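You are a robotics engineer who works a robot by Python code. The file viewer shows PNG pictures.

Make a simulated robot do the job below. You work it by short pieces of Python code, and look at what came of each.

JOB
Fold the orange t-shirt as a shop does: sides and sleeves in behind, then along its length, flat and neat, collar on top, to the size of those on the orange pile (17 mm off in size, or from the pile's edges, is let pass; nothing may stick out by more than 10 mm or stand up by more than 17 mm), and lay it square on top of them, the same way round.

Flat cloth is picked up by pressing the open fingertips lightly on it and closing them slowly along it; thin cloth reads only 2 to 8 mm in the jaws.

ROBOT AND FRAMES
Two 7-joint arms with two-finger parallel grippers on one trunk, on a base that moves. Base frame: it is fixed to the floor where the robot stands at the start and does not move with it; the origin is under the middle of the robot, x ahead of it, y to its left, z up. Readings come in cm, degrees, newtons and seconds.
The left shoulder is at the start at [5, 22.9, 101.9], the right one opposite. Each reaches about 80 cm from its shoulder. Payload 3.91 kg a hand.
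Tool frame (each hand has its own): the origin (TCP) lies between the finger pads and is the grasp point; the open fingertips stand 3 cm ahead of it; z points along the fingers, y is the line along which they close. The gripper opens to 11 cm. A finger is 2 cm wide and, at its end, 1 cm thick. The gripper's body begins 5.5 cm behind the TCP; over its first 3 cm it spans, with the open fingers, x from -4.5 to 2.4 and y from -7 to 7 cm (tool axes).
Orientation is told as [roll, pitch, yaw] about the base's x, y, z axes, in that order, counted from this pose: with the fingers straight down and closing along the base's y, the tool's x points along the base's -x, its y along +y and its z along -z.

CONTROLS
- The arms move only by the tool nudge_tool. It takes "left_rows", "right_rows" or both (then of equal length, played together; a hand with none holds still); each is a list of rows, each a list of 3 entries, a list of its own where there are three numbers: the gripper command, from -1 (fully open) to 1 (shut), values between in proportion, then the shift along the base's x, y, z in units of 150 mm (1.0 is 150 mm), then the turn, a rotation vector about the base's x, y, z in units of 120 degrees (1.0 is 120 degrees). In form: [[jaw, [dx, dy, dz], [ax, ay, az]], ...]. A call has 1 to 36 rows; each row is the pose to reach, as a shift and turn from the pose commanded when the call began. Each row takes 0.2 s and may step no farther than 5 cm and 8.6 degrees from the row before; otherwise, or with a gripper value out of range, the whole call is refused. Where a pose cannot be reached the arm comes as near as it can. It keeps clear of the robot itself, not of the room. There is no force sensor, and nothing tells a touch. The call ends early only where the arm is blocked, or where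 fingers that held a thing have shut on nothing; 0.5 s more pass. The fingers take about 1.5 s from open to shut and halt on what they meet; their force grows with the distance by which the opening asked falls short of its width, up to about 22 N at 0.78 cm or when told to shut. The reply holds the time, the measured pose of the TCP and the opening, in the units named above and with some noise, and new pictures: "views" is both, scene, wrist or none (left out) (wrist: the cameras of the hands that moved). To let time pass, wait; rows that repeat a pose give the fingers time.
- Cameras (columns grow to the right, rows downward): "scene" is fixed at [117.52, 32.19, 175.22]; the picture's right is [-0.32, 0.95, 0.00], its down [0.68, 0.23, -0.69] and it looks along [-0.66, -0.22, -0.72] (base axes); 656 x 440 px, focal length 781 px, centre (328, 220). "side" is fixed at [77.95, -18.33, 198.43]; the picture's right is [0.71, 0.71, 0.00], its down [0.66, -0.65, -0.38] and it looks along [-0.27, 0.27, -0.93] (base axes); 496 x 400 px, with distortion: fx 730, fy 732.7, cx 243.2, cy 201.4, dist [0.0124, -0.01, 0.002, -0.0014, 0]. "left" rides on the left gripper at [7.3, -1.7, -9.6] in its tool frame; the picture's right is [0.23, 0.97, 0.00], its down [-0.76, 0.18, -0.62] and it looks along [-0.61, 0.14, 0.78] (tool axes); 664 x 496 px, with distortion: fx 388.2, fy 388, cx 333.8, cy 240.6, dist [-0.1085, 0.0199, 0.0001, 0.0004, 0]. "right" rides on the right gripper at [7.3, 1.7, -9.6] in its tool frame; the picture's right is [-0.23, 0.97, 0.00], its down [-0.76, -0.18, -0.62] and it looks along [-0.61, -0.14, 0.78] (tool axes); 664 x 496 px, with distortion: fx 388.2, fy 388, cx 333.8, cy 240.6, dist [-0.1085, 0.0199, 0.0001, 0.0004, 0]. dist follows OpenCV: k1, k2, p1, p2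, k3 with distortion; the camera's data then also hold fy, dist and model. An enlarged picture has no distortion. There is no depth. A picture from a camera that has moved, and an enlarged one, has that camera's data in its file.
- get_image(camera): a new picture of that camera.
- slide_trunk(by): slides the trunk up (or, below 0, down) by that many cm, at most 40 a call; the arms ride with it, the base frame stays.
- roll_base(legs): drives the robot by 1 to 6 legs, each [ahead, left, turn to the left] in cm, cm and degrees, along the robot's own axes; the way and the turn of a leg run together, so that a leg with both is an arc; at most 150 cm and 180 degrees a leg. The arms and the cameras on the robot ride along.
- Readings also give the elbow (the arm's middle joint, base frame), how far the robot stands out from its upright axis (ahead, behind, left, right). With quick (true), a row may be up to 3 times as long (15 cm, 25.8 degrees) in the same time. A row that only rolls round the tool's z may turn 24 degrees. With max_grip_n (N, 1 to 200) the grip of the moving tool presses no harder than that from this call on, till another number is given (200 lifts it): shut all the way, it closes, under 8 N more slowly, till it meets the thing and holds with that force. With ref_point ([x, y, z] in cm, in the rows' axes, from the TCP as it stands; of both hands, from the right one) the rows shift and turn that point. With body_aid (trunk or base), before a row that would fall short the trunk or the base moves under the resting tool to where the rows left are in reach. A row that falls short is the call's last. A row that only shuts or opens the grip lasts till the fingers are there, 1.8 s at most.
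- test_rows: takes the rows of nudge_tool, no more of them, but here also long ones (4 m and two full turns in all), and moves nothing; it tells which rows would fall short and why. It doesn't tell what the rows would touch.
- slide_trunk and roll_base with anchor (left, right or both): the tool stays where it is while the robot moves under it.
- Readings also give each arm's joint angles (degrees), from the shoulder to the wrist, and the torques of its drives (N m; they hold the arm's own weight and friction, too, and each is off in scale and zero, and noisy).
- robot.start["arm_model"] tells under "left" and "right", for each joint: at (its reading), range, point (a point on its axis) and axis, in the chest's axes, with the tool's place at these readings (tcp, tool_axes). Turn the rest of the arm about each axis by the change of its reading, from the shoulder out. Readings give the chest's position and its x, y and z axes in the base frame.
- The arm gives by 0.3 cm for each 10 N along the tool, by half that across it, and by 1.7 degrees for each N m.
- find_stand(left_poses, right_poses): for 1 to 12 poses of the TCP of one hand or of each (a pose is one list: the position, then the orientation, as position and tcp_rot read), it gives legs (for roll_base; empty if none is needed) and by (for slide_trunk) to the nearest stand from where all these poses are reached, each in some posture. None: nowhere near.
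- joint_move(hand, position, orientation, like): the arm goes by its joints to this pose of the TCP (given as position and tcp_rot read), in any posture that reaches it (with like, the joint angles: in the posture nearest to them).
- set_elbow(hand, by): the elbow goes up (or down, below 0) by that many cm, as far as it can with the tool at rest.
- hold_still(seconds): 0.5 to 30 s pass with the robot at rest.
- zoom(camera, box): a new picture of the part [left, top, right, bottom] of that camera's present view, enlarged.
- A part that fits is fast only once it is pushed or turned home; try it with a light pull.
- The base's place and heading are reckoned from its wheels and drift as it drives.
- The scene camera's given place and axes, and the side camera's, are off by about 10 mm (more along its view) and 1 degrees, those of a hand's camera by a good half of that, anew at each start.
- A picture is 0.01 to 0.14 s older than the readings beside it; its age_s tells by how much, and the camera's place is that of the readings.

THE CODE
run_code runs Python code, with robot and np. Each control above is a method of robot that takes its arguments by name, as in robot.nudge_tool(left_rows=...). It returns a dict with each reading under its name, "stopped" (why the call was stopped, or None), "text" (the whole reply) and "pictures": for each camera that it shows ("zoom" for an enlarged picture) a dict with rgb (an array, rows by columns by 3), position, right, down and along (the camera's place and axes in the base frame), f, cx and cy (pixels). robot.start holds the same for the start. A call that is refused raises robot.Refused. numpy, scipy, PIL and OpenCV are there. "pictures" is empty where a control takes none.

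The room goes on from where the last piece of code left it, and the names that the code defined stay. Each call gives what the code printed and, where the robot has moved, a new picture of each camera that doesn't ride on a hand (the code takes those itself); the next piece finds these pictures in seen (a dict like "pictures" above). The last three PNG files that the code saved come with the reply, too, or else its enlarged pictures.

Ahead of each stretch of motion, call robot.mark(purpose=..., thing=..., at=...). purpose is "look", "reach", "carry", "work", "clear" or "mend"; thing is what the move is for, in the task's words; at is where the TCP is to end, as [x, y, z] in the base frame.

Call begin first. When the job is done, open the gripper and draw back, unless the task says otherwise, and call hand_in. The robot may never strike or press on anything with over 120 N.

Request:
begin()

```text
The code runs in /workdir/runs/start0.
t: 0.0
left_position: [35.52, 21.45, 104.6]
left_tcp_rot: [0.3, 0.1, 0.4]
left_finger_gap: 11.0
left_joint angles: [144.3, 49.8, -113.4, 111.8, -52.0, 97.1, -122.5]
left_joint torques: [9.69, -4.02, 4.84, -4.17, -0.1, 0.13, 0.19]
left_elbow: [18.1, 45.39, 118.8]
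right_position: [32.46, -13.59, 112.96]
right_tcp_rot: [0.6, -0.2, 0.0]
right_finger_gap: 11.0
right_joint angles: [153.3, 34.8, -110.1, 101.5, -37.3, 99.2, -118.1]
right_joint torques: [8.56, -2.46, 4.37, -3.56, -0.01, 0.05, 0.12]
right_elbow: [17.52, -39.09, 125.21]
trunk travel left (down, up): [-23.9, 26.4]
robot x, y, heading: [-0.14, -0.05, -0.1]
stands out: [40.0, 30.0, 52.0, 46.0]
chest position: [0.0, 0.02, 101.86]
chest axes: [[1.0, 0.0, 0.0], [0.0, 1.0, 0.0], [0.0, 0.0, 1.0]]
at 0 s; pictures: scene, side
```

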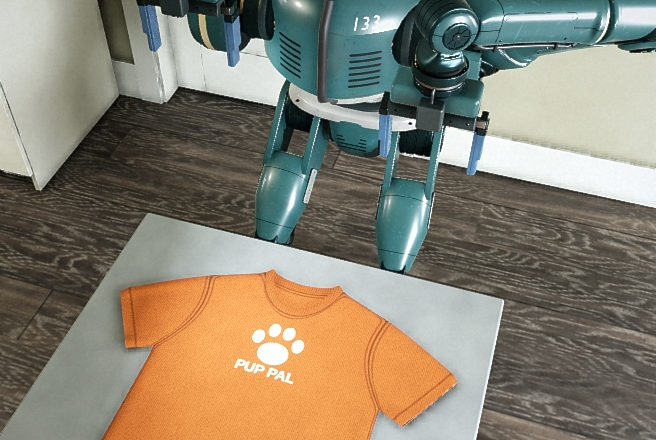

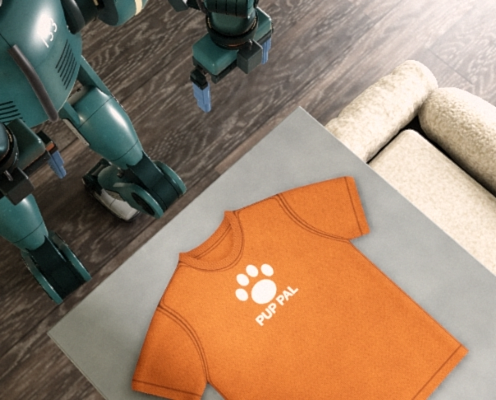

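```python
from PIL import Image
import json
print(robot.start.keys())
print(robot.start['text'] if 'text' in robot.start else '')
print(json.dumps(robot.start['arm_model'],default=str))
P={}
for c in ['scene','side','left','right']:
    r=robot.get_image(camera=c)
    P[c]=r['pictures'][c]
    print(c,{k:v for k,v in P[c].items() if k!='rgb'})
Image.fromarray(P['left']['rgb']).save('l.png')
Image.fromarray(P['right']['rgb']).save('r.png')
```

```text
dict_keys(['stopped', 'text', 't', 'left_position', 'left_tcp_rot', 'left_finger_gap', 'left_joint angles', 'left_joint torques', 'left_elbow', 'right_position', 'right_tcp_rot', 'right_finger_gap', 'right_joint angles', 'right_joint torques', 'right_elbow', 'trunk travel left (down, up)', 'robot x, y, heading', 'stands out', 'chest position', 'chest axes', 'pictures', 'arm_model'])
t: 0.0
left_position: [35.52, 21.45, 104.6]
left_tcp_rot: [0.3, 0.1, 0.4]
left_finger_gap: 11.0
left_joint angles: [144.3, 49.8, -113.4, 111.8, -52.0, 97.1, -122.5]
left_joint torques: [9.69, -4.02, 4.84, -4.17, -0.1, 0.13, 0.19]
left_elbow: [18.1, 45.39, 118.8]
right_position: [32.46, -13.59, 112.96]
right_tcp_rot: [0.6, -0.2, 0.0]
right_finger_gap: 11.0
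right_joint angles: [153.3, 34.8, -110.1, 101.5, -37.3, 99.2, -118.1]
right_joint torques: [8.56, -2.46, 4.37, -3.56, -0.01, 0.05, 0.12]
right_elbow: [17.52, -39.09, 125.21]
trunk travel left (down, up): [-23.9, 26.4]
robot x, y, heading: [-0.14, -0.05, -0.1]
stands out: [40.0, 30.0, 52.0, 46.0]
chest position: [0.0, 0.02, 101.86]
chest axes: [[1.0, 0.0, 0.0], [0.0, 1.0, 0.0], [0.0, 0.0, 1.0]]
{"left": {"at": [144.34, 49.8, -113.4, 111.81, -52.02, 97.11, -122.53], "range": [[-66.0, 170.0], [-23.0, 147.0], [-147.0, 147.0], [2.0, 144.0], [-164.0, 164.0], [-115.0, 115.0], [-172.0, 172.0]], "point": [[5.0, 16.46, 0.0], [5.0, 22.9, 0.0], [8.5, 30.0, 4.88], [18.13, 45.39, 16.93], [24.55, 38.37, 19.3], [35.54, 21.36, 21.73], [35.54, 21.39, 16.23]], "axis": [[0.0, -1.0, 0.0], [-0.8125, 0.0, 0.583], [-0.3763, -0.7638, -0.5244], [0.5688, 0.2563, -0.7815], [-0.5392, 0.8338, -0.119], [0.8396, 0.5432, 0.0019], [0.001, -0.005, 1.0]], "slides": [false, false, false, false, false, false, false], "tcp": [35.53, 21.45, 2.73], "tool_axes": [[-1.0, -0.0065, 0.001], [-0.0065, 1.0, 0.005], [-0.001, 0.005, -1.0]]}, "right": {"at": [153.29, 34.83, -110.13, 101.55, -37.25, 99.21, -118.06], "range": [[-66.0, 170.0], [-23.0, 147.0], [-147.0, 147.0], [2.0, 144.0], [-164.0, 164.0], [-115.0, 115.0], [-172.0, 172.0]], "point": [[5.0, -16.46, 0.0], [5.0, -22.9, 0.0], [8.43, -28.21, 6.82], [17.54, -39.07, 23.38], [22.93, -31.53, 26.59], [32.38, -13.79, 30.07], [32.41, -13.74, 24.58]], "axis": [[0.0, -1.0, 0.0], [0.8933, 0.0, -0.4495], [0.369, -0.5712, 0.7332], [-0.7503, 0.2825, 0.5977], [0.4636, 0.8694, 0.171], [-0.8825, 0.4702, 0.0016], [0.0038, 0.0106, -0.9999]], "slides": [false, false, false, false, false, false, false], "tcp": [32.46, -13.59, 11.08], "tool_axes": [[-1.0, -0.0002, -0.0038], [-0.0002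, 0.9999, 0.0106], [0.0038, 0.0106, -0.9999]]}}
scene {'position': array([117.52,  32.19, 175.22]), 'right': array([-0.3161,  0.9487,  0.    ]), 'down': array([ 0.6841,  0.228 , -0.6928]), 'along': array([-0.6573, -0.219 , -0.7211]), 'f': 780.9, 'cx': 328.0, 'cy': 220.0, 'age_s': 0.092}
side {'position': array([ 77.95, -18.33, 198.43]), 'right': array([0.7051, 0.7091, 0.    ]), 'down': array([ 0.6568, -0.6531, -0.3768]), 'along': array([-0.2672,  0.2657, -0.9263]), 'f': 730.0, 'cx': 243.2, 'cy': 201.4, 'fy': 732.7, 'dist': array([ 0.0124, -0.01  ,  0.002 , -0.0014,  0.    ]), 'model': 'radial', 'age_s': 0.104}
left {'position': array([ 28.26,  19.7 , 114.15]), 'right': array([-0.2325,  0.9726,  0.0045]), 'down': array([0.761 , 0.1789, 0.6236]), 'along': array([ 0.6057,  0.1484, -0.7817]), 'f': 388.2, 'cx': 333.8, 'cy': 240.6, 'fy': 388.0, 'dist': array([-1.085e-01,  1.990e-02,  1.000e-04,  4.000e-04,  0.000e+00]), 'model': 'radial', 'age_s': 0.034}
right {'position': array([ 25.11, -11.94, 122.59]), 'right': array([0.2281, 0.9736, 0.0108]), 'down': array([ 0.7586, -0.1846,  0.6247]), 'along': array([ 0.6102, -0.1343, -0.7808]), 'f': 388.2, 'cx': 333.8, 'cy': 240.6, 'fy': 388.0, 'dist': array([-1.085e-01,  1.990e-02,  1.000e-04,  4.000e-04,  0.000e+00]), 'model': 'radial', 'age_s': 0.045}
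at 0 s; pictures: l.png, r.png
```

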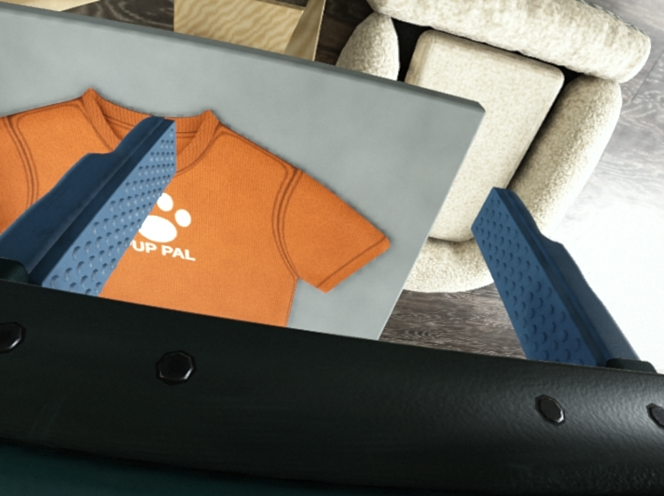

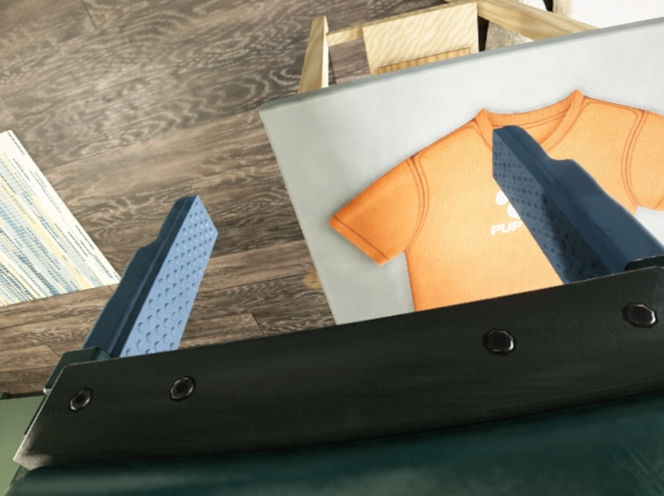

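```python
import cv2
def ray(p,uv):
    u,v=uv
    if 'dist' in p and p['dist'] is not None:
        K=np.array([[p['f'],0,p['cx']],[0,p.get('fy',p['f']),p['cy']],[0,0,1.]])
        x,y=cv2.undistortPointsIter(np.array([[[u,v]]],float),K,np.array(p['dist'],float),None,None,(cv2.TERM_CRITERIA_COUNT|cv2.TERM_CRITERIA_EPS,50,1e-9))[0,0]
    else:
        x=(u-p['cx'])/p['f'];y=(v-p['cy'])/p.get('fy',p['f'])
    d=np.array(p['along'])+x*np.array(p['right'])+y*np.array(p['down'])
    return np.array(p['position'],float),d/np.linalg.norm(d)
def onz(p,uv,z):
    o,d=ray(p,uv);return o+d*(z-o[2])/d[2]
def proj(p,X):
    X=np.atleast_2d(X)-np.array(p['position'])
    z=X@np.array(p['along']);x=X@np.array(p['right'])/z;y=X@np.array(p['down'])/z
    if 'dist' in p and p['dist'] is not None:
        k1,k2,p1,p2,k3=p['dist'];r2=x*x+y*y
        s=1+k1*r2+k2*r2**2+k3*r2**3
        x,y=x*s+2*p1*x*y+p2*(r2+2*x*x),y*s+p1*(r2+2*y*y)+2*p2*x*y
    return np.stack([x*p['f']+p['cx'],y*p.get('fy',p['f'])+p['cy']],-1)
def tri(obs):
    A=np.zeros((3,3));b=np.zeros(3);R=[]
    for p,uv in obs:
        o,d=ray(p,uv);M=np.eye(3)-np.outer(d,d);A+=M;b+=M@o;R.append((o,M))
    X=np.linalg.solve(A,b)
    return X.round(2),[round(float(np.linalg.norm(M@(X-o))),2) for o,M in R]
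print('tableL',tri([(P['scene'],(504,299)),(P['side'],(300,106)),(P['left'],(483,107))]))
print('tableR',tri([(P['scene'],(147,213)),(P['side'],(47,333)),(P['right'],(260,108))]))
print('sleeveL',tri([(P['scene'],(457,382)),(P['side'],(353,177)),(P['left'],(390,243))]))
print('sleeveL2',tri([(P['scene'],(403,427)),(P['side'],(369,233)),(P['left'],(326,292))]))
print('sleeveR',tri([(P['scene'],(121,291)),(P['side'],(132,388)),(P['right'],(330,221))]))
print('collarL',tri([(P['scene'],(339,286)),(P['side'],(225,211)),(P['left'],(210,110)),(P['right'],(577,90))]))
print('collarR',tri([(P['scene'],(273,269)),(P['side'],(180,253)),(P['left'],(90,88)),(P['right'],(483,108))]))
for n,c in enumerate(['scene','side']):
    Image.fromarray(P[c]['rgb']).resize((P[c]['rgb'].shape[1]*2,P[c]['rgb'].shape[0]*2),Image.LANCZOS).save(f'{c}.png')
```

```text
tableL (array([37.35, 35.59, 79.66]), [1.3, 1.04, 0.74])
tableR (array([ 38.47, -24.04,  80.57]), [2.3, 1.06, 1.32])
sleeveL (array([54.26, 31.95, 79.76]), [1.5, 0.84, 0.77])
sleeveL2 (array([63.49, 26.38, 79.78]), [1.43, 0.62, 0.86])
sleeveR (array([ 54.98, -19.97,  80.9 ]), [2.18, 1.15, 1.19])
collarL (array([43.22, 11.29, 80.51]), [1.96, 0.7, 0.94, 0.71])
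collarR (array([43.33,  0.5 , 80.49]), [2.12, 0.8, 0.87, 0.86])
at 0 s; pictures: scene.png, side.png
```

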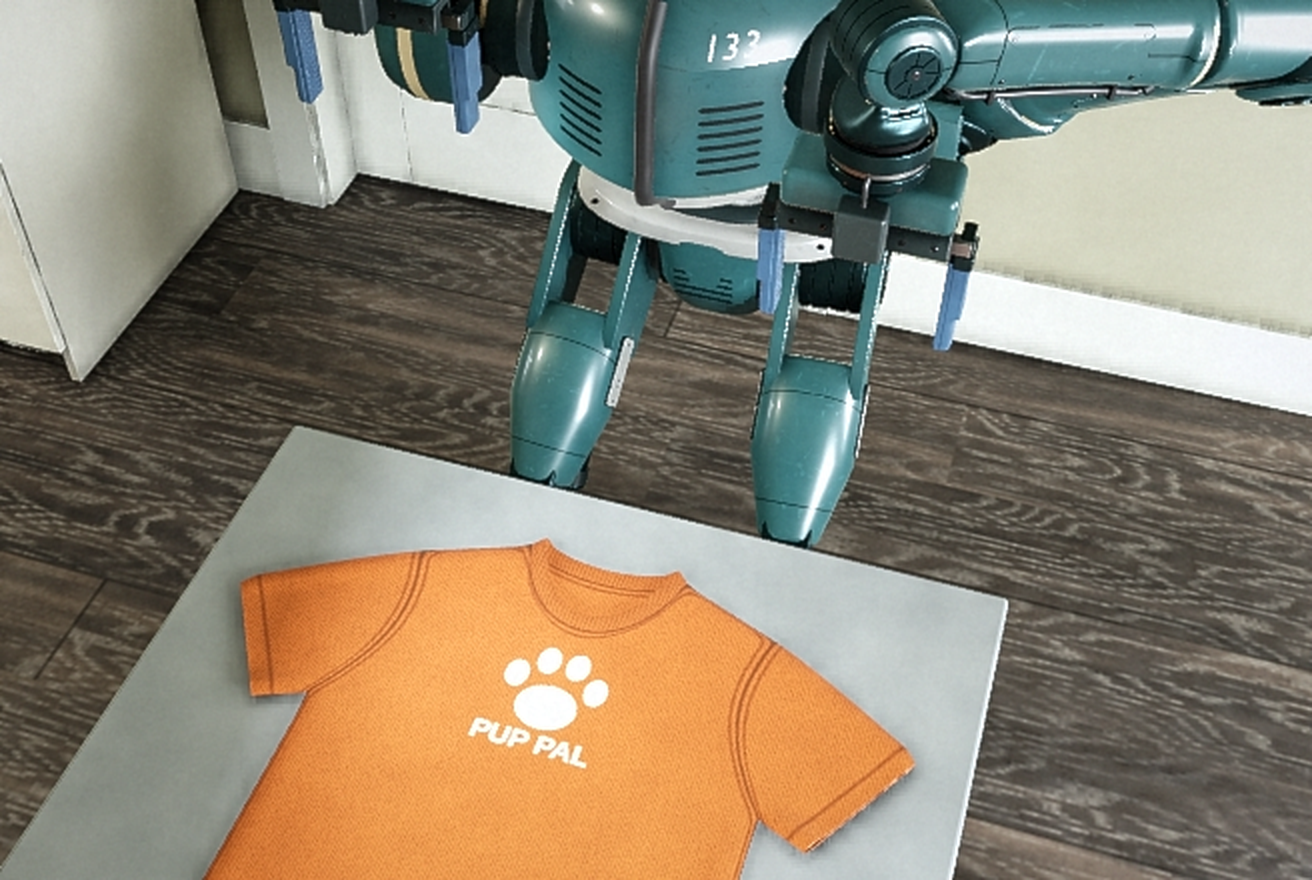

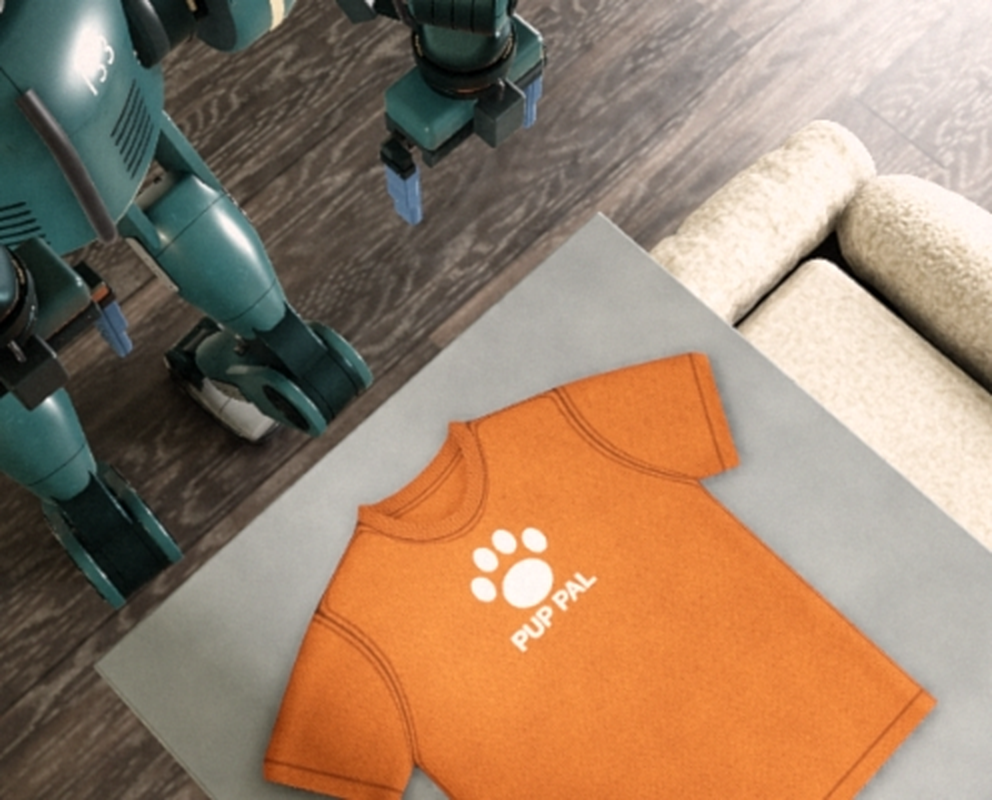

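```python
from scipy.spatial.transform import Rotation as Rot, Slerp
def RR(rpy): return Rot.from_euler('xyz',rpy,degrees=True)
S={'last':robot.start}
CMD={h:dict(p=np.array(robot.start[h+'_position'],float),R=RR(robot.start[h+'_tcp_rot']),g=-1.0) for h in ['left','right']}
def sync(r=None,hands=('left','right')):
    r=r or S['last']
    for h in hands:
        CMD[h]['p']=np.array(r[h+'_position'],float);CMD[h]['R']=RR(r[h+'_tcp_rot'])
def show(r):
    S['last']=r
    print('t',r['t'],'stopped:',r['stopped'])
    for h in ['left','right']:
        if h+'_position' in r: print(' ',h,r[h+'_position'],r[h+'_tcp_rot'],'gap',r[h+'_finger_gap'],'q',r[h+'_joint angles'],'elb',r[h+'_elbow'])
def torows(h,poses):
    c=CMD[h]
    return [[float(g),[float(v) for v in (np.array(p)-c['p'])/15.],[float(v) for v in np.degrees((R*c['R'].inv()).as_rotvec())/120.]] for p,R,g in poses]
def seg(a,b,n,ease=False):
    out=[]
    sl=Slerp([0,1],Rot.concatenate([a[1],b[1]]))
    for i in range(1,n+1):
        s=i/n
        if ease: s=0.5*s+0.5*(s*s*(3-2*s))
        out.append((np.array(a[0])*(1-s)+np.array(b[0])*s,sl(s),a[2]*(1-s)+b[2]*s))
    return out
def cur(h): return (CMD[h]['p'].copy(),CMD[h]['R'],CMD[h]['g'])
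def need(a,b,dl=3.5,da=6.5):
    return max(1,int(np.ceil(max(np.linalg.norm(np.array(a[0])-np.array(b[0]))/dl,np.degrees((b[1]*a[1].inv()).magnitude())/da))))
def play(left=None,right=None,test=False,**kw):
    a={}
    if left: a['left_rows']=torows('left',left)
    if right: a['right_rows']=torows('right',right)
    if test:
        r=robot.test_rows(**a);print(r['text']);return r
    r=robot.nudge_tool(**a,**kw);show(r)
    for h,ps in (('left',left),('right',right)):
        if ps:
            CMD[h]['p']=np.array(ps[-1][0],float);CMD[h]['R']=ps[-1][1];CMD[h]['g']=ps[-1][2]
    if r['stopped']: print(r['text'])
    return r
def W(p,rpy,g): return (np.array(p,float),RR(rpy) if not isinstance(rpy,Rot) else rpy,g)
def path(left=None,right=None,dl=3.5,da=6.5,ease=True):
    out={}; ways={h:[cur(h)]+w for h,w in (('left',left),('right',right)) if w}
    k=len(next(iter(ways.values())))
    for h in ways: out[h]=[]
    for i in range(1,k):
        n=max(need(w[i-1],w[i],dl,da) for w in ways.values())
        for h,w in ways.items(): out[h]+=seg(w[i-1],w[i],n,ease and k==2)
    return out
def snap(c,name=None,rot=False):
    p=robot.get_image(camera=c)['pictures'][c]
    if name:
        im=Image.fromarray(p['rgb'])
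        (im.rotate(180) if rot else im).save(name)
    return p
pp=path(left=[W([40,24,112],[0,-42,20],-1)],right=[W([40,-20,114],[0,-42,-20],-1)])
play(**pp,test=True)
```

```text
every row is in reach
at 0 s; pictures: scene, side
```

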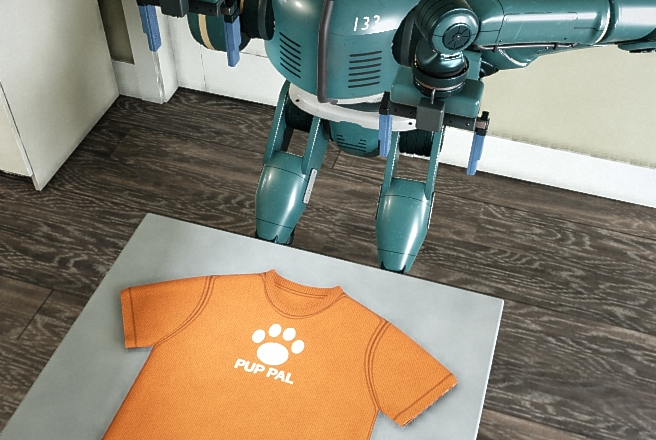

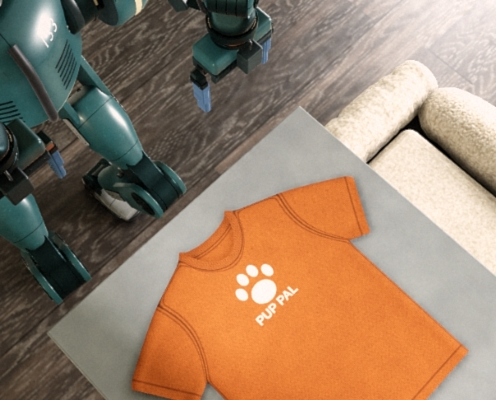

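```python
robot.mark(purpose='look',thing='orange pile',at=[40,24,112])
r=play(**pp)
L1=snap('left','l.png',True);R1=snap('right','r.png',True)
```

```text
t 2.1 stopped: None
  left [40.02, 23.98, 112.0] [0.3, -42.2, 19.9] gap 11.0 q [154.2, 51.2, -110.8, 120.9, -83.7, 93.4, -98.7] elb [14.69, 45.89, 120.38]
  right [40.01, -19.98, 114.06] [-0.1, -41.8, -19.9] gap 11.0 q [154.2, 43.1, -108.2, 115.9, -79.5, 93.8, -95.8] elb [16.0, -42.7, 123.19]
at 2 s; pictures: scene, side, l.png, r.png
```

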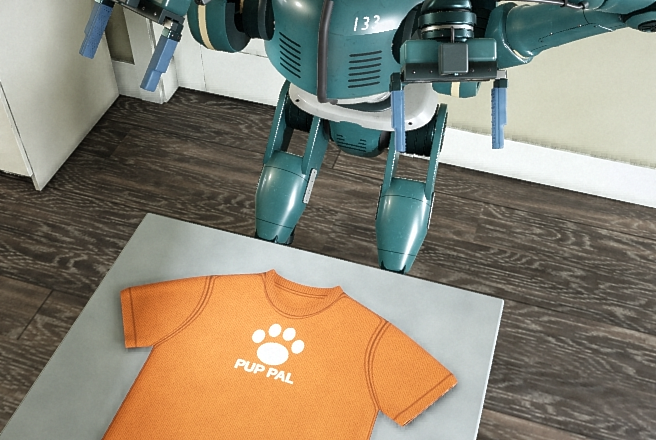

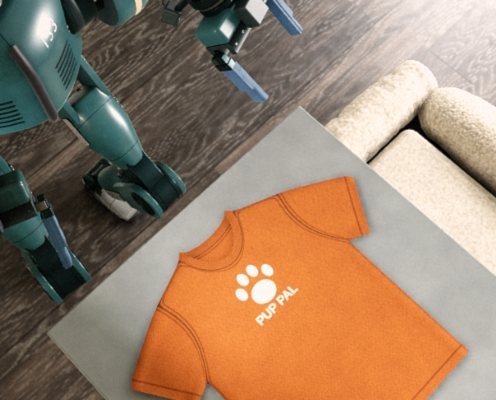

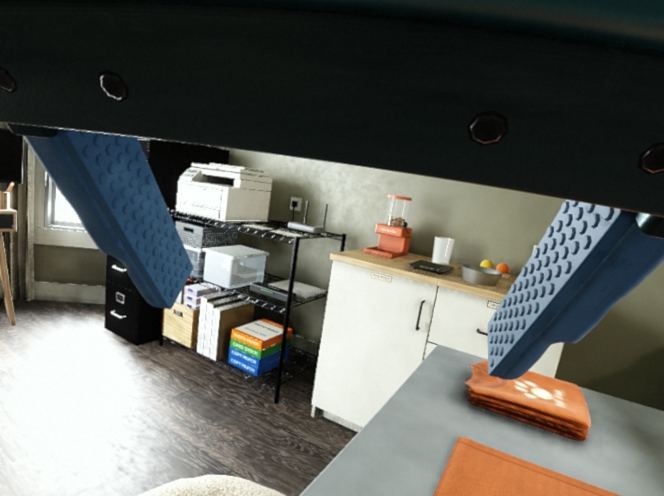

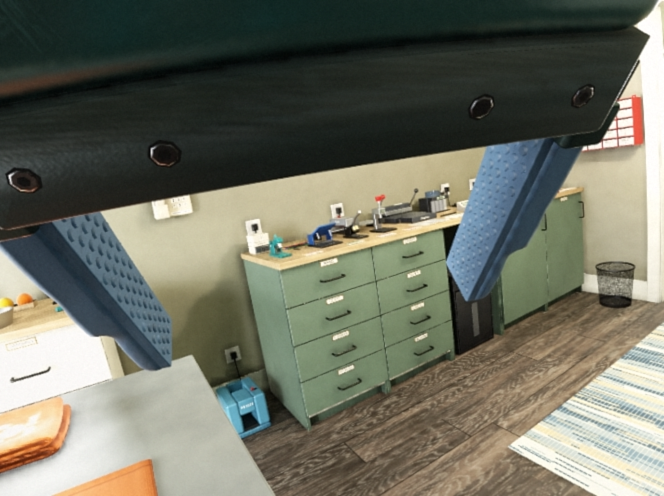

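```python
def zm(c,box,name=None,rot=False):
    p=robot.zoom(camera=c,box=box)['pictures']['zoom']
    if name:
        im=Image.fromarray(p['rgb'])
        (im.rotate(180) if rot else im).save(name)
    return p
def un(uv,p=None):
    h,w=(496,664) if p is None else p['rgb'].shape[:2]
    return (w-1-uv[0],h-1-uv[1])
for n,uv in dict(tableFL=(438,346),pileNL=(468,402),pileNR=(587,440),hemL=(459,437)).items(): print(n,onz(L1,un(uv),80).round(1))
for n,uv in dict(tableFR=(192,355),hemR=(150,460),pileNR=(60,450)).items(): print(n,onz(R1,un(uv),80).round(1))
ZL=zm('left',[50,40,220,160],'zl.png',True)
ZR=zm('right',[540,0,664,120],'zr.png',True)
print(ZL['rgb'].shape,{k:v for k,v in ZL.items() if k!='rgb'})
```

```text
tableFL [122.9  34.6  80. ]
pileNL [99.4 23.  80. ]
pileNR [100.7   2.8  80. ]
hemL [87.  22.1 80. ]
tableFR [127.2 -23.9  80. ]
hemR [ 89.  -10.2  80. ]
pileNR [102.2   3.8  80. ]
(498, 664, 3) {'position': array([ 29.49,  18.36, 114.19]), 'right': array([-0.4917,  0.8578, -0.1498]), 'down': array([0.0769, 0.2142, 0.9737]), 'along': array([ 0.8673,  0.4673, -0.1712]), 'f': 1318.9, 'cx': 1056.2, 'cy': 761.3, 'age_s': 0.029}
at 2 s; pictures: zl.png, zr.png
```

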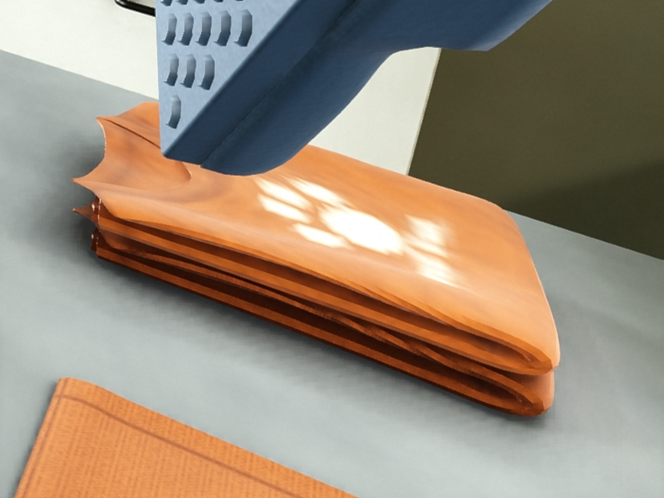

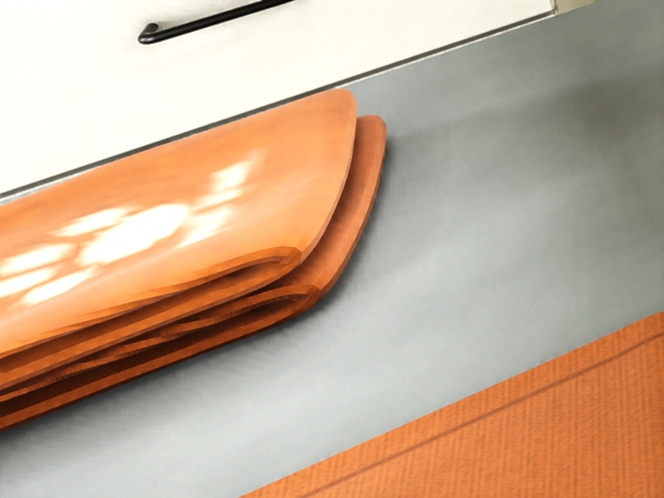

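```python
for n,uv in dict(cab1=(39,190),cab2=(120,96),cab0=(0,175),wall=(178,88),wall2=(650,205)).items(): print(n,onz(P['scene'],uv,0).round(0))
for n,uv in dict(rugc=(510,447),rug2=(663,333),rug3=(580,495),green1=(308,431),green2=(582,291),blue=(245,437)).items(): print(n,onz(R1,un(uv),0).round(0))
for n,uv in dict(rugA=(10,130),rugB=(121,280),rugC=(0,305)).items(): print(n,onz(P['right'],uv,0).round(0))
print('kneeL',tri([(P['scene'],(395,262)),(P['side'],(160,190))]))
print('kneeLtip',[onz(P['side'],(178,203),z).round(0) for z in (20,30,40)])
print('wheel',[onz(P['side'],(130,218),z).round(0) for z in (0,10)])
print('chest',tri([(P['scene'],(322,100)),(P['side'],(55,118))]))
print('wood', [onz(P['right'],(320,20),z).round(0) for z in (0,30,50)], [onz(P['left'],(325,0),z).round(0) for z in (0,30,50)])
a=zm('right',[240,0,600,130],'zr.png')
b=zm('side',[0,100,240,340],'zs.png')
```

```text
cab1 [ -25. -114.    0.]
cab2 [ -78. -113.    0.]
cab0 [ -28. -130.    0.]
wall [-89. -95.   0.]
wall2 [-81.  74.   0.]
rugc [ 119. -133.   -0.]
rug2 [ 114. -282.    0.]
rug3 [  86. -129.    0.]
green1 [190. -74.   0.]
green2 [ 191. -334.    0.]
blue [207. -47.   0.]
rugA [  46. -132.    0.]
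rugB [ 120. -132.   -0.]
rugC [ 122. -207.    0.]
kneeL (array([23.66, 12.17, 62.95]), [2.23, 2.23])
kneeLtip [array([15., 20., 20.]), array([18., 18., 30.]), array([22., 16., 40.])]
wheel [array([ 1., 12.,  0.]), array([ 5., 10., 10.])]
chest (array([18.35, -0.93, 96.13]), [1.16, 1.16])
wood [array([ 42., -18.,   0.]), array([ 38., -17.,  30.]), array([ 35., -16.,  50.])] [array([40., 21.,  0.]), array([37., 20., 30.]), array([35., 20., 50.])]
at 2 s; pictures: zr.png, zs.png
```

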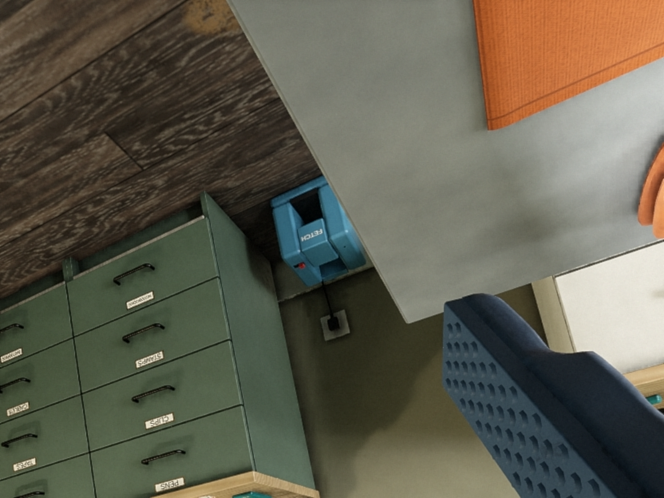

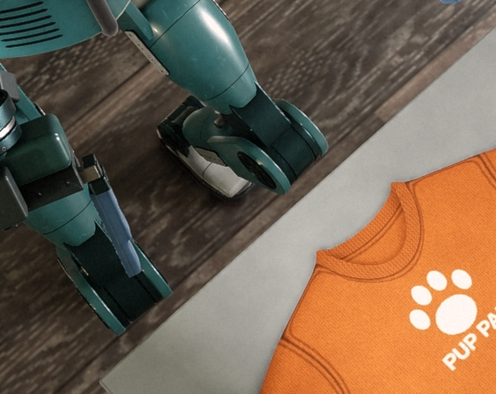

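```python
a=zm('scene',[370,350,480,435],'z1.png')
b=zm('scene',[250,255,360,330],'z2.png')
c=zm('left',[140,70,210,130],'z3.png',True)
```

```text
at 2 s; pictures: z1.png, z2.png, z3.png
```

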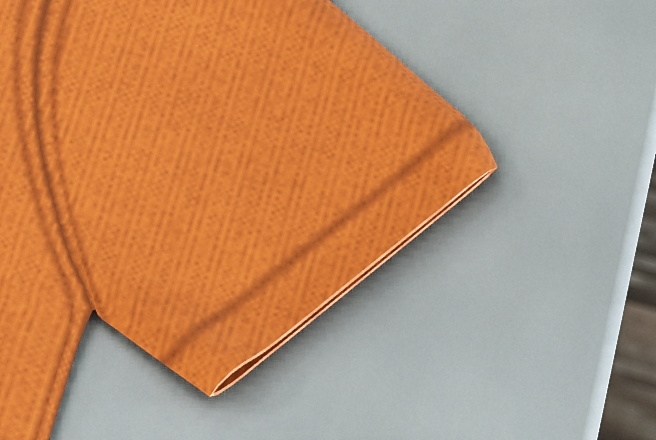

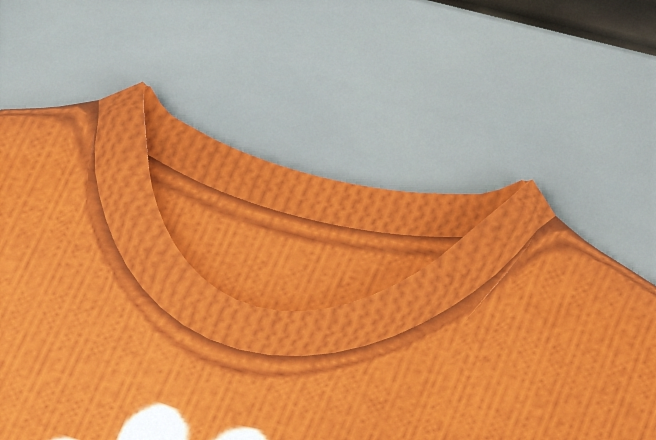

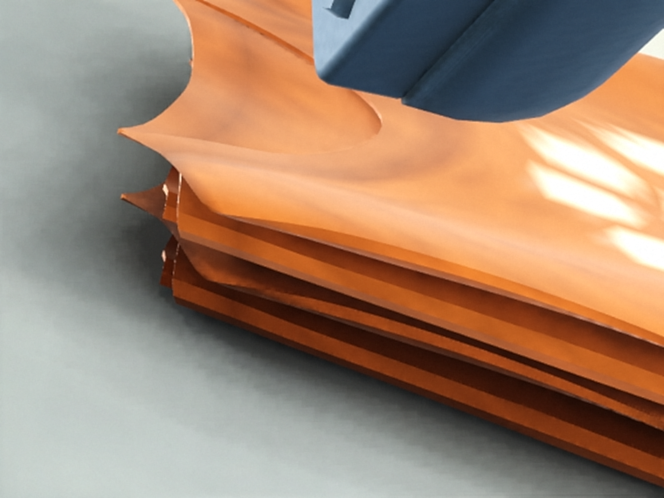

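```python
SC0=snap('scene');SD0=snap('side');r_look=S['last']
robot.mark(purpose='reach',thing='orange t-shirt',at=[44,-12,112])
r=robot.roll_base(legs=[[0,-10,0],[0,-51,45]]);show(r);print(r['text'])
L2=snap('left','l.png',True);R2=snap('right','r.png',True)
```

```text
t 8.3 stopped: None
  left [30.75, -11.91, 111.99] [0.3, -42.1, 65.4] gap 11.0 q [154.2, 51.2, -110.8, 120.9, -83.6, 93.4, -98.7] elb [-2.61, -14.7, 120.3]
  right [62.16, -42.71, 114.03] [-0.2, -41.8, 25.7] gap 11.0 q [154.2, 43.1, -108.2, 115.9, -79.4, 93.8, -95.9] elb [61.61, -75.81, 123.19]
t: 8.3
left_position: [30.75, -11.91, 111.99]
left_tcp_rot: [0.3, -42.1, 65.4]
left_finger_gap: 11.0
left_joint angles: [154.2, 51.2, -110.8, 120.9, -83.6, 93.4, -98.7]
left_joint torques: [8.18, -4.28, 4.11, -4.79, -0.78, -0.05, 0.21]
left_elbow: [-2.61, -14.7, 120.3]
right_position: [62.16, -42.71, 114.03]
right_tcp_rot: [-0.2, -41.8, 25.7]
right_finger_gap: 11.0
right_joint angles: [154.2, 43.1, -108.2, 115.9, -79.4, 93.8, -95.9]
right_joint torques: [8.03, -3.53, 4.34, -3.55, -0.64, 0.03, 0.13]
right_elbow: [61.61, -75.81, 123.19]
trunk travel left (down, up): [-23.9, 26.4]
robot x, y, heading: [20.05, -57.25, 45.9]
stands out: [45.0, 30.0, 53.0, 49.0]
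chest position: [19.91, -57.29, 101.85]
chest axes: [[0.7001, 0.7141, -0.0001], [-0.7141, 0.7001, -0.0002], [-0.0001, 0.0002, 1.0]]
at 8 s; pictures: scene, side, l.png, r.png
```

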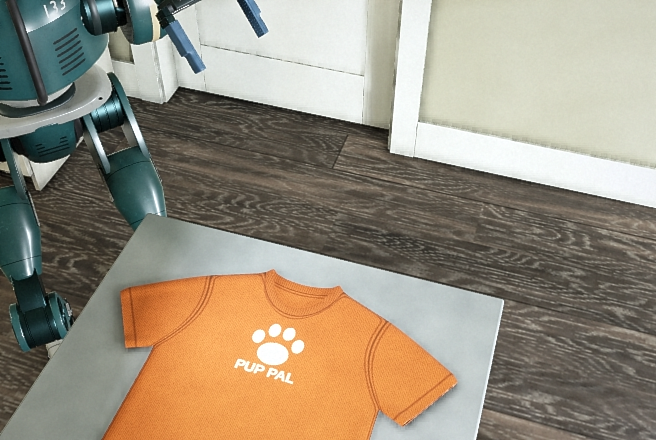

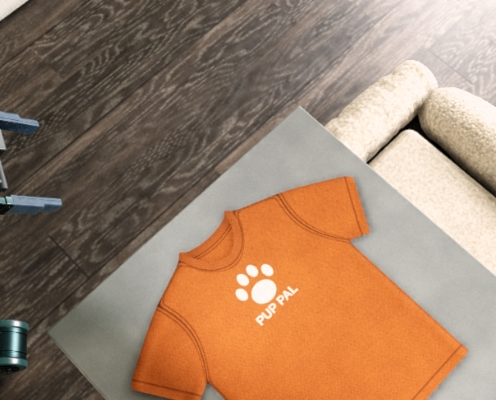

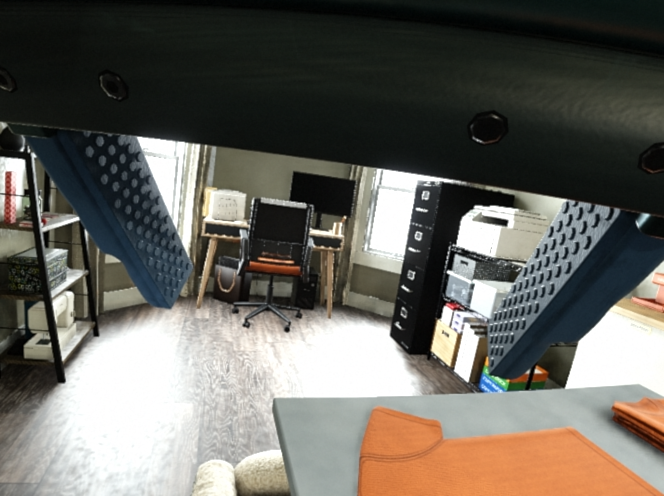

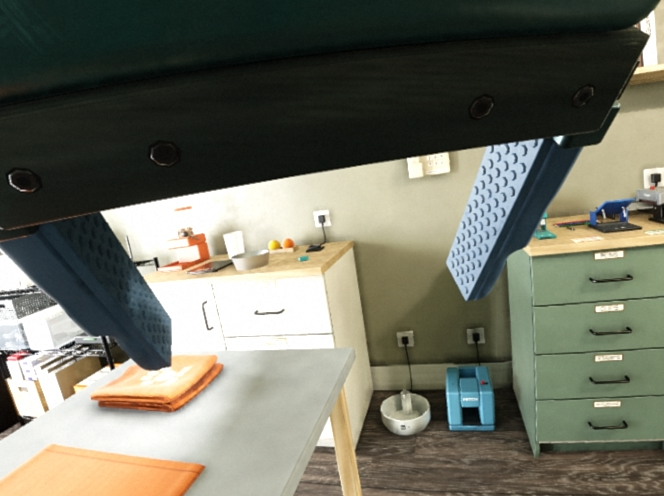

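```python
def tobody(X,r=None):
    r=r or S['last'];x,y,h=r['robot x, y, heading'];h=np.radians(h)
    d=np.array(X[:2])-[x,y]
    return np.array([d@[np.cos(h),np.sin(h)],d@[-np.sin(h),np.cos(h)],X[2]]).round(1)
X,e=tri([(P['scene'],(45,322)),(P['side'],(10,345))]);print(X,e,tobody(X))
print([onz(R2,un((357,495)),z).round(0) for z in (20,30,40)],[onz(R2,un((338,395)),z).round(0) for z in (65,70,75)])
print(onz(R2,un((353,351)),80))
Z2=zm('right',[425,70,590,160],'z3.png',True)
a=zm('scene',[0,90,240,400],'z1.png')
b=zm('side',[0,260,140,400],'z2.png')
```

```text
[ 46.24 -33.07  73.56] [13.53, 13.53] [35.6 -2.  73.6]
[array([147., -13.,  20.]), array([137., -17.,  30.]), array([127., -20.,  40.])] [array([133., -17.,  65.]), array([125., -20.,  70.]), array([117., -23.,  75.])]
[126.98165536 -24.59359062  80.        ]
at 8 s; pictures: z3.png, z1.png, z2.png
```

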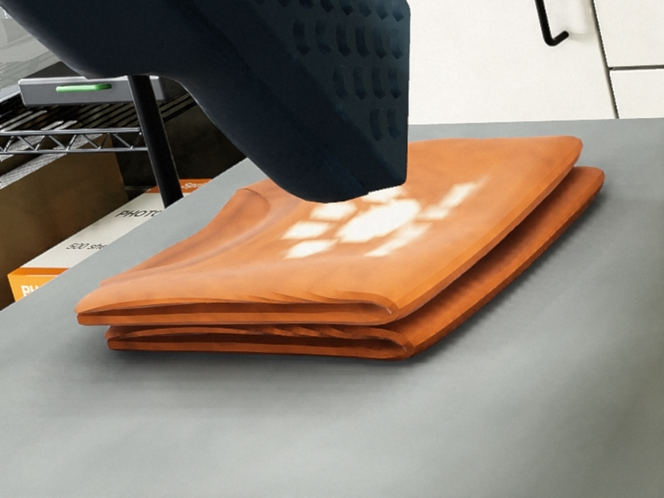

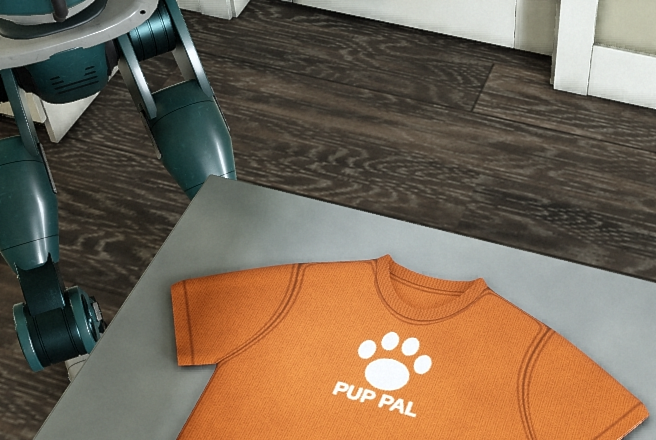

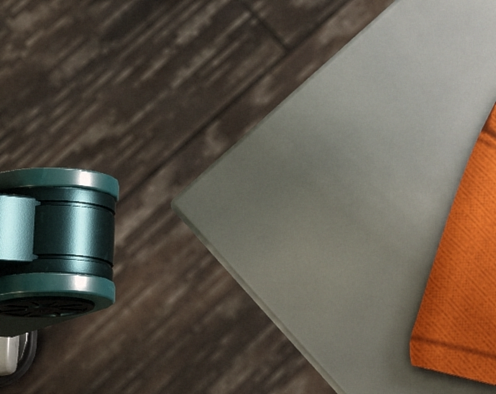

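```python
for z in (25,30,35,40,45,50,55):
    print(z,tobody(onz(P['scene'],(47,335),z)),tobody(onz(P['side'],(27,347),z)))
print('waist',[tobody(onz(P['scene'],(45,137),z)) for z in (80,85,90)])
print('chest',[tobody(onz(P['scene'],(42,100),z)) for z in (85,90,95)])
# reach checks from a stand at the table side
for yb in (-50,-46):
  print(yb)
r=robot.find_stand(left_poses=[[46,15,83,0,0,90],[46,20,118,0,-30,90],[46,-14,83,0,-45,90]],right_poses=[[85,15,83,0,0,90],[85,20,118,0,-30,90],[85,-14,83,0,-45,90]])
print(r['text'])
```

```text
25 [  6.8 -16.6  25. ] [17.5 19.7 25. ]
30 [ 10.9 -16.3  30. ] [19.  18.7 30. ]
35 [ 15.1 -16.   35. ] [20.5 17.7 35. ]
40 [ 19.3 -15.7  40. ] [21.9 16.7 40. ]
45 [ 23.5 -15.4  45. ] [23.4 15.8 45. ]
50 [ 27.6 -15.1  50. ] [24.9 14.8 50. ]
55 [ 31.8 -14.9  55. ] [26.3 13.8 55. ]
waist [array([ 7.1, -2.8, 80. ]), array([13.6, -3.1, 85. ]), array([20.2, -3.4, 90. ])]
chest [array([ 2.6, -1. , 85. ]), array([ 9.8, -1.4, 90. ]), array([16.9, -1.8, 95. ])]
-50
-46
legs: None
by: None
at 8 s; pictures: scene, side
```

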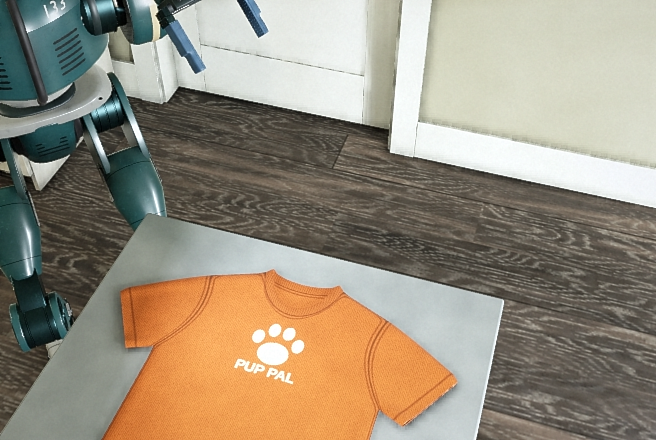

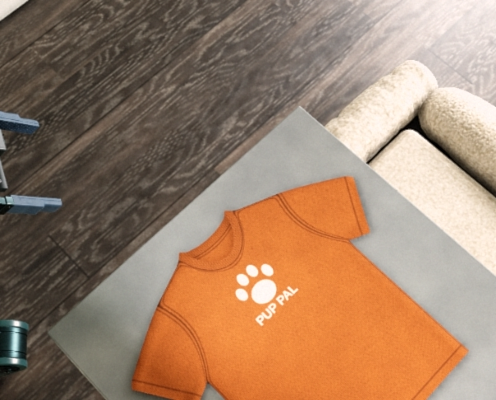

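```python
from scipy.optimize import least_squares
AM=robot.start['arm_model']
def fk(h,q):
    m=AM[h];R=np.eye(3);t=np.zeros(3);pts=[]
    for i in range(7):
        a=np.array(m['axis'][i]);a=a/np.linalg.norm(a);p=np.array(m['point'][i])
        pts.append(R@p+t)
        Ri=cv2.Rodrigues(a*np.radians(q[i]-m['at'][i]))[0]
        t=R@(p-Ri@p)+t;R=R@Ri
    return R@np.array(m['tcp'])+t,R@np.array(m['tool_axes']).T,pts
R0=np.diag([-1.,1,-1])
def chest(b): # b=(x,y,heading,z)
    return np.array([b[0],b[1],b[3]]),Rot.from_euler('z',b[2],degrees=True).as_matrix()
def ik(h,p,R,b,q0=None,tries=1):
    c,C=chest(b);pl=C.T@(np.array(p)-c);Rl=C.T@(R.as_matrix()@R0)
    lo,hi=np.array(AM[h]['range']).T
    q0=np.array(AM[h]['at'] if q0 is None else q0,float)
    best=None
    for k in range(tries):
        qs=q0 if k==0 else np.random.uniform(lo+5,hi-5)
        def f(q):
            P_,R_,_=fk(h,q)
            return np.r_[P_-pl,20*cv2.Rodrigues(R_@Rl.T)[0].ravel(),0.0008*(q-qs)]
        s=least_squares(f,np.clip(qs,lo+3.1,hi-3.1),bounds=(lo+3,hi-3),max_nfev=60)
        e=np.linalg.norm(s.fun[:6])
        if best is None or e<best[1]: best=(s.x,e)
        if e<0.05: break
    q,e=best
    return q.round(0),round(e,2),(C@fk(h,q)[2][3]+c).round(0)
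for zc in (102,112,122):
  b=(66,-47,90,zc);print(b)
  for pos,rpy in [([46,15,83],[0,0,90]),([46,20,118],[0,-30,90]),([46,-14,83],[0,-45,90]),([46,-8,83],[0,-45,90]),([46,-3,83],[0,-45,90])]:
    print('  ',pos,rpy,*ik('left',pos,RR(rpy),b,tries=3))
```

```text
(66, -47, 90, 102)
   [46, 15, 83] [0, 0, 90] [ 102.   18. -120.   49.  -64.   78. -155.] 0.0 [ 35. -12. 107.]
   [46, 20, 118] [0, -30, 90] [122.   1. -99.   8. 100. -90.   6.] 0.48 [ 45. -16. 118.]
   [46, -14, 83] [0, -45, 90] [ -63.  135.   50.  141. -129.   73.  -74.] 7.21 [ 22. -21. 111.]
   [46, -8, 83] [0, -45, 90] [ 127.   43. -144.  141. -142.   62.  -66.] 2.35 [ 23. -22. 115.]
   [46, -3, 83] [0, -45, 90] [ 106.   56. -121.  137. -145.   70.  -83.] 0.0 [ 19. -24. 106.]
(66, -47, 90, 112)
   [46, 15, 83] [0, 0, 90] [  91.   16. -122.   45.  -66.   70. -156.] 0.0 [ 36. -12. 112.]
   [46, 20, 118] [0, -30, 90] [ 124.   19. -117.   49.  -69.   73. -154.] 0.0 [ 35. -17. 128.]
   [46, -14, 83] [0, -45, 90] [-25.   3. -11. 141. -11. -72.  10.] 2.62 [ 42. -53.  83.]
   [46, -8, 83] [0, -45, 90] [-14. -20.   2. 137.  -9. -76. -16.] 0.0 [ 54. -47.  83.]
   [46, -3, 83] [0, -45, 90] [  99.   46. -135.  128. -161.   65.  -68.] 0.52 [ 22. -20. 114.]
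(66, -47, 90, 122)
   [46, 15, 83] [0, 0, 90] [  77.    7. -122.   24.  -64.   65. -165.] 0.0 [ 41. -12. 114.]
   [46, 20, 118] [0, -30, 90] [ 118.   25. -118.   63.  -78.   63. -144.] 0.0 [ 32. -16. 135.]
   [46, -14, 83] [0, -45, 90] [-22.  34. -29. 130. -17. -60.  50.] 0.0 [ 26. -50.  97.]
   [46, -8, 83] [0, -45, 90] [  90.   30. -144.  121. -161.   70.  -51.] 3.86 [ 29. -14. 120.]
   [46, -3, 83] [0, -45, 90] [ -12.   -5.   -8.  114.  161.   58. -169.] 2.51 [ 46. -46.  91.]
at 8 s; pictures: none, as the robot has not moved
```

```python
def ORI(yaw,tx=0,ty=0):
    # yaw about z first, then lean about world x (tx>0: fingers point to +y), about world y (ty>0: fingers point to -x)
    return Rot.from_euler('y',ty,degrees=True)*Rot.from_euler('x',tx,degrees=True)*Rot.from_euler('z',yaw,degrees=True)
print((ORI(180,30).as_matrix()@R0).round(2))
for zc in (102,110):
  b=(66,-47,90,zc);print(b)
  for tx in (-40,-25,0,30,45):
    q=np.array([110,30,-120,80,-64,78,-60.]);s=''
    for d in (62,58,54,50,46,42,38,34,30):
        q2,e,el=ik('left',[46,-47+d,83],ORI(180,tx),b,q0=q)
        if e<0.3:q=q2
        s+=f' {d}:{e:.1f}'
    print(tx,s,q)
```

```text
[[ 1.   -0.    0.  ]
 [-0.   -0.87  0.5 ]
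 [-0.   -0.5  -0.87]]
(66, -47, 90, 102)
-40  62:6.4 58:3.6 54:1.0 50:0.0 46:0.0 42:0.0 38:0.0 34:0.0 30:0.0 [ 104.   47. -115.  112.  -52.   93.  -32.]
-25  62:3.0 58:0.0 54:0.0 50:0.0 46:0.0 42:0.0 38:0.0 34:0.0 30:0.0 [ 117.   48. -126.  122.  -59.   80.  -30.]
0  62:0.0 58:0.0 54:0.0 50:0.0 46:0.0 42:0.0 38:0.0 34:0.0 30:0.0 [ 122.   55. -125.  139.  -84.   72.  -13.]
30  62:0.0 58:0.0 54:0.0 50:0.0 46:0.0 42:0.0 38:0.3 34:3.3 30:6.3 [ 125.   51. -135.  141. -121.   63.    6.]
45  62:0.0 58:0.0 54:0.0 50:0.0 46:0.0 42:0.0 38:3.2 34:6.4 30:9.5 [  99.   59. -114.  141. -146.   75.    4.]
(66, -47, 90, 110)
-40  62:7.0 58:4.0 54:1.1 50:0.0 46:0.0 42:0.0 38:0.0 34:0.0 30:0.0 [  94.   44. -119.  107.  -60.   86.  -36.]
-25  62:3.5 58:0.6 54:0.0 50:0.0 46:0.0 42:0.0 38:0.0 34:0.0 30:0.0 [  99.   49. -120.  119.  -72.   77.  -28.]
0  62:0.0 58:0.0 54:0.0 50:0.0 46:0.0 42:0.0 38:0.0 34:0.0 30:0.0 [ 102.   55. -122.  136. -102.   70.   -8.]
30  62:0.0 58:0.0 54:0.0 50:0.0 46:0.0 42:0.0 38:0.0 34:1.6 30:4.6 [  96.   55. -124.  137. -141.   69.    7.]
45  62:0.0 58:0.0 54:0.0 50:0.0 46:0.0 42:0.3 38:1.0 34:3.4 30:6.1 [ 101.   48. -135.  134. -161.   68.   22.]
at 8 s; pictures: none, as the robot has not moved
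```

```python
def leg_to(frm,to):
    th=np.radians(to[2]-frm[2]);h=np.radians(frm[2]);d=np.array(to[:2])-np.array(frm[:2])
    dl=np.array([d@[np.cos(h),np.sin(h)],d@[-np.sin(h),np.cos(h)]])
    V=np.eye(2) if abs(th)<1e-6 else np.array([[np.sin(th),-(1-np.cos(th))],[1-np.cos(th),np.sin(th)]])/th
    a=np.linalg.solve(V,dl);return [float(a[0]),float(a[1]),float(to[2]-frm[2])]
l1=leg_to(S['last']['robot x, y, heading'],(67,-62,90));print(l1)
r=robot.roll_base(legs=[l1,[16,0,0]]);show(r);print(r['robot x, y, heading'],r['chest position']);sync()
L3=snap('left','l.png',True);R3=snap('right','r.png',True)
```

```text
[13.555326765130413, -46.436945712171784, 44.1]
t 13.7 stopped: None
  left [43.96, -5.05, 111.86] [0.4, -41.9, 109.6] gap 11.0 q [154.2, 51.2, -110.8, 120.8, -83.6, 93.4, -98.8] elb [22.0, -30.49, 120.3]
  right [87.93, -5.22, 113.93] [-0.3, -41.6, 70.0] gap 11.0 q [154.2, 43.1, -108.3, 115.8, -79.4, 93.9, -95.9] elb [110.5, -29.5, 123.2]
[67.86, -45.32, 90.0] [67.82, -45.2, 101.88]
at 14 s; pictures: scene, side, l.png, r.png
```

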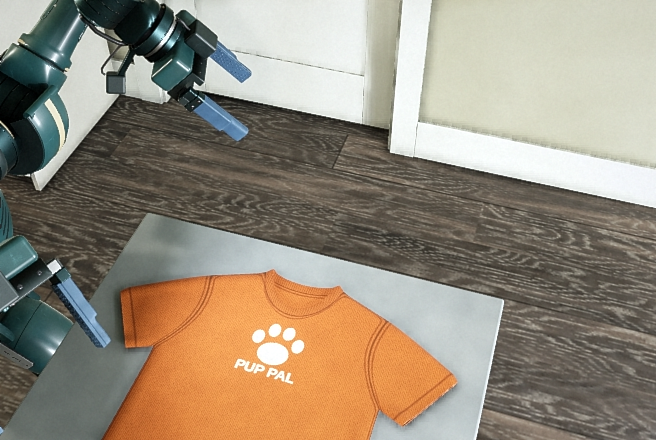

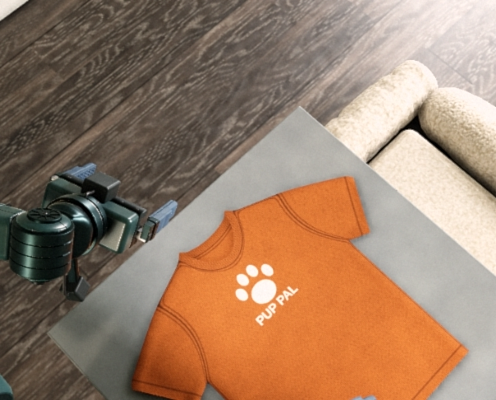

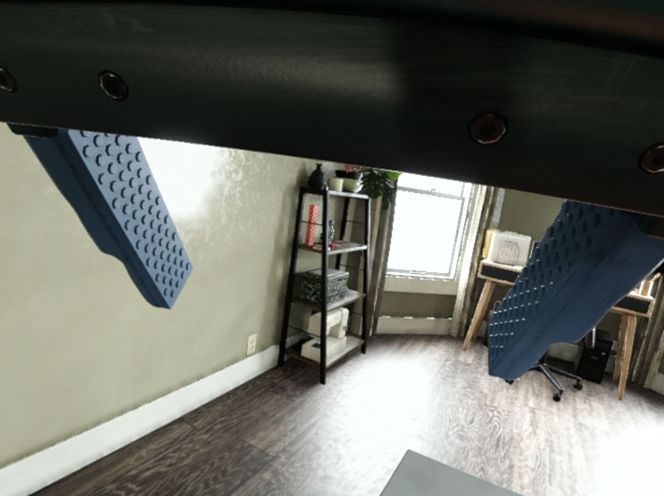

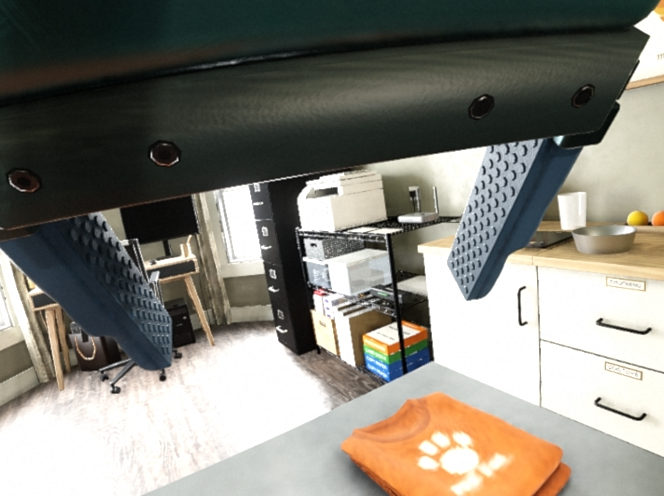

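```python
Z3=zm('right',[80,0,340,130],None)
SC3=snap('scene');SD3=snap('side');r3=S['last']
robot.mark(purpose='reach',thing='orange t-shirt',at=[88,-3,106])
pp=path(left=[W([46,-4,104],[0,-12,150],-0.7)],right=[W([88,-3,106],[0,-27,42],-1)])
r=play(**pp);r4=r
L4=snap('left','l.png',True);R4=snap('right','r.png',True)
SC4=snap('scene');SD4=snap('side')
```

```text
t 15.7 stopped: None
  left [45.95, -4.25, 104.15] [-0.2, -12.0, 149.9] gap 9.49 q [142.5, 41.7, -117.0, 105.3, -62.5, 96.6, -65.9] elb [25.71, -24.69, 120.59]
  right [88.01, -3.27, 106.09] [0.0, -27.2, 41.9] gap 11.0 q [145.2, 35.2, -116.1, 108.3, -71.9, 96.4, -71.5] elb [107.22, -24.79, 122.98]
at 16 s; pictures: scene, side, l.png, r.png
```

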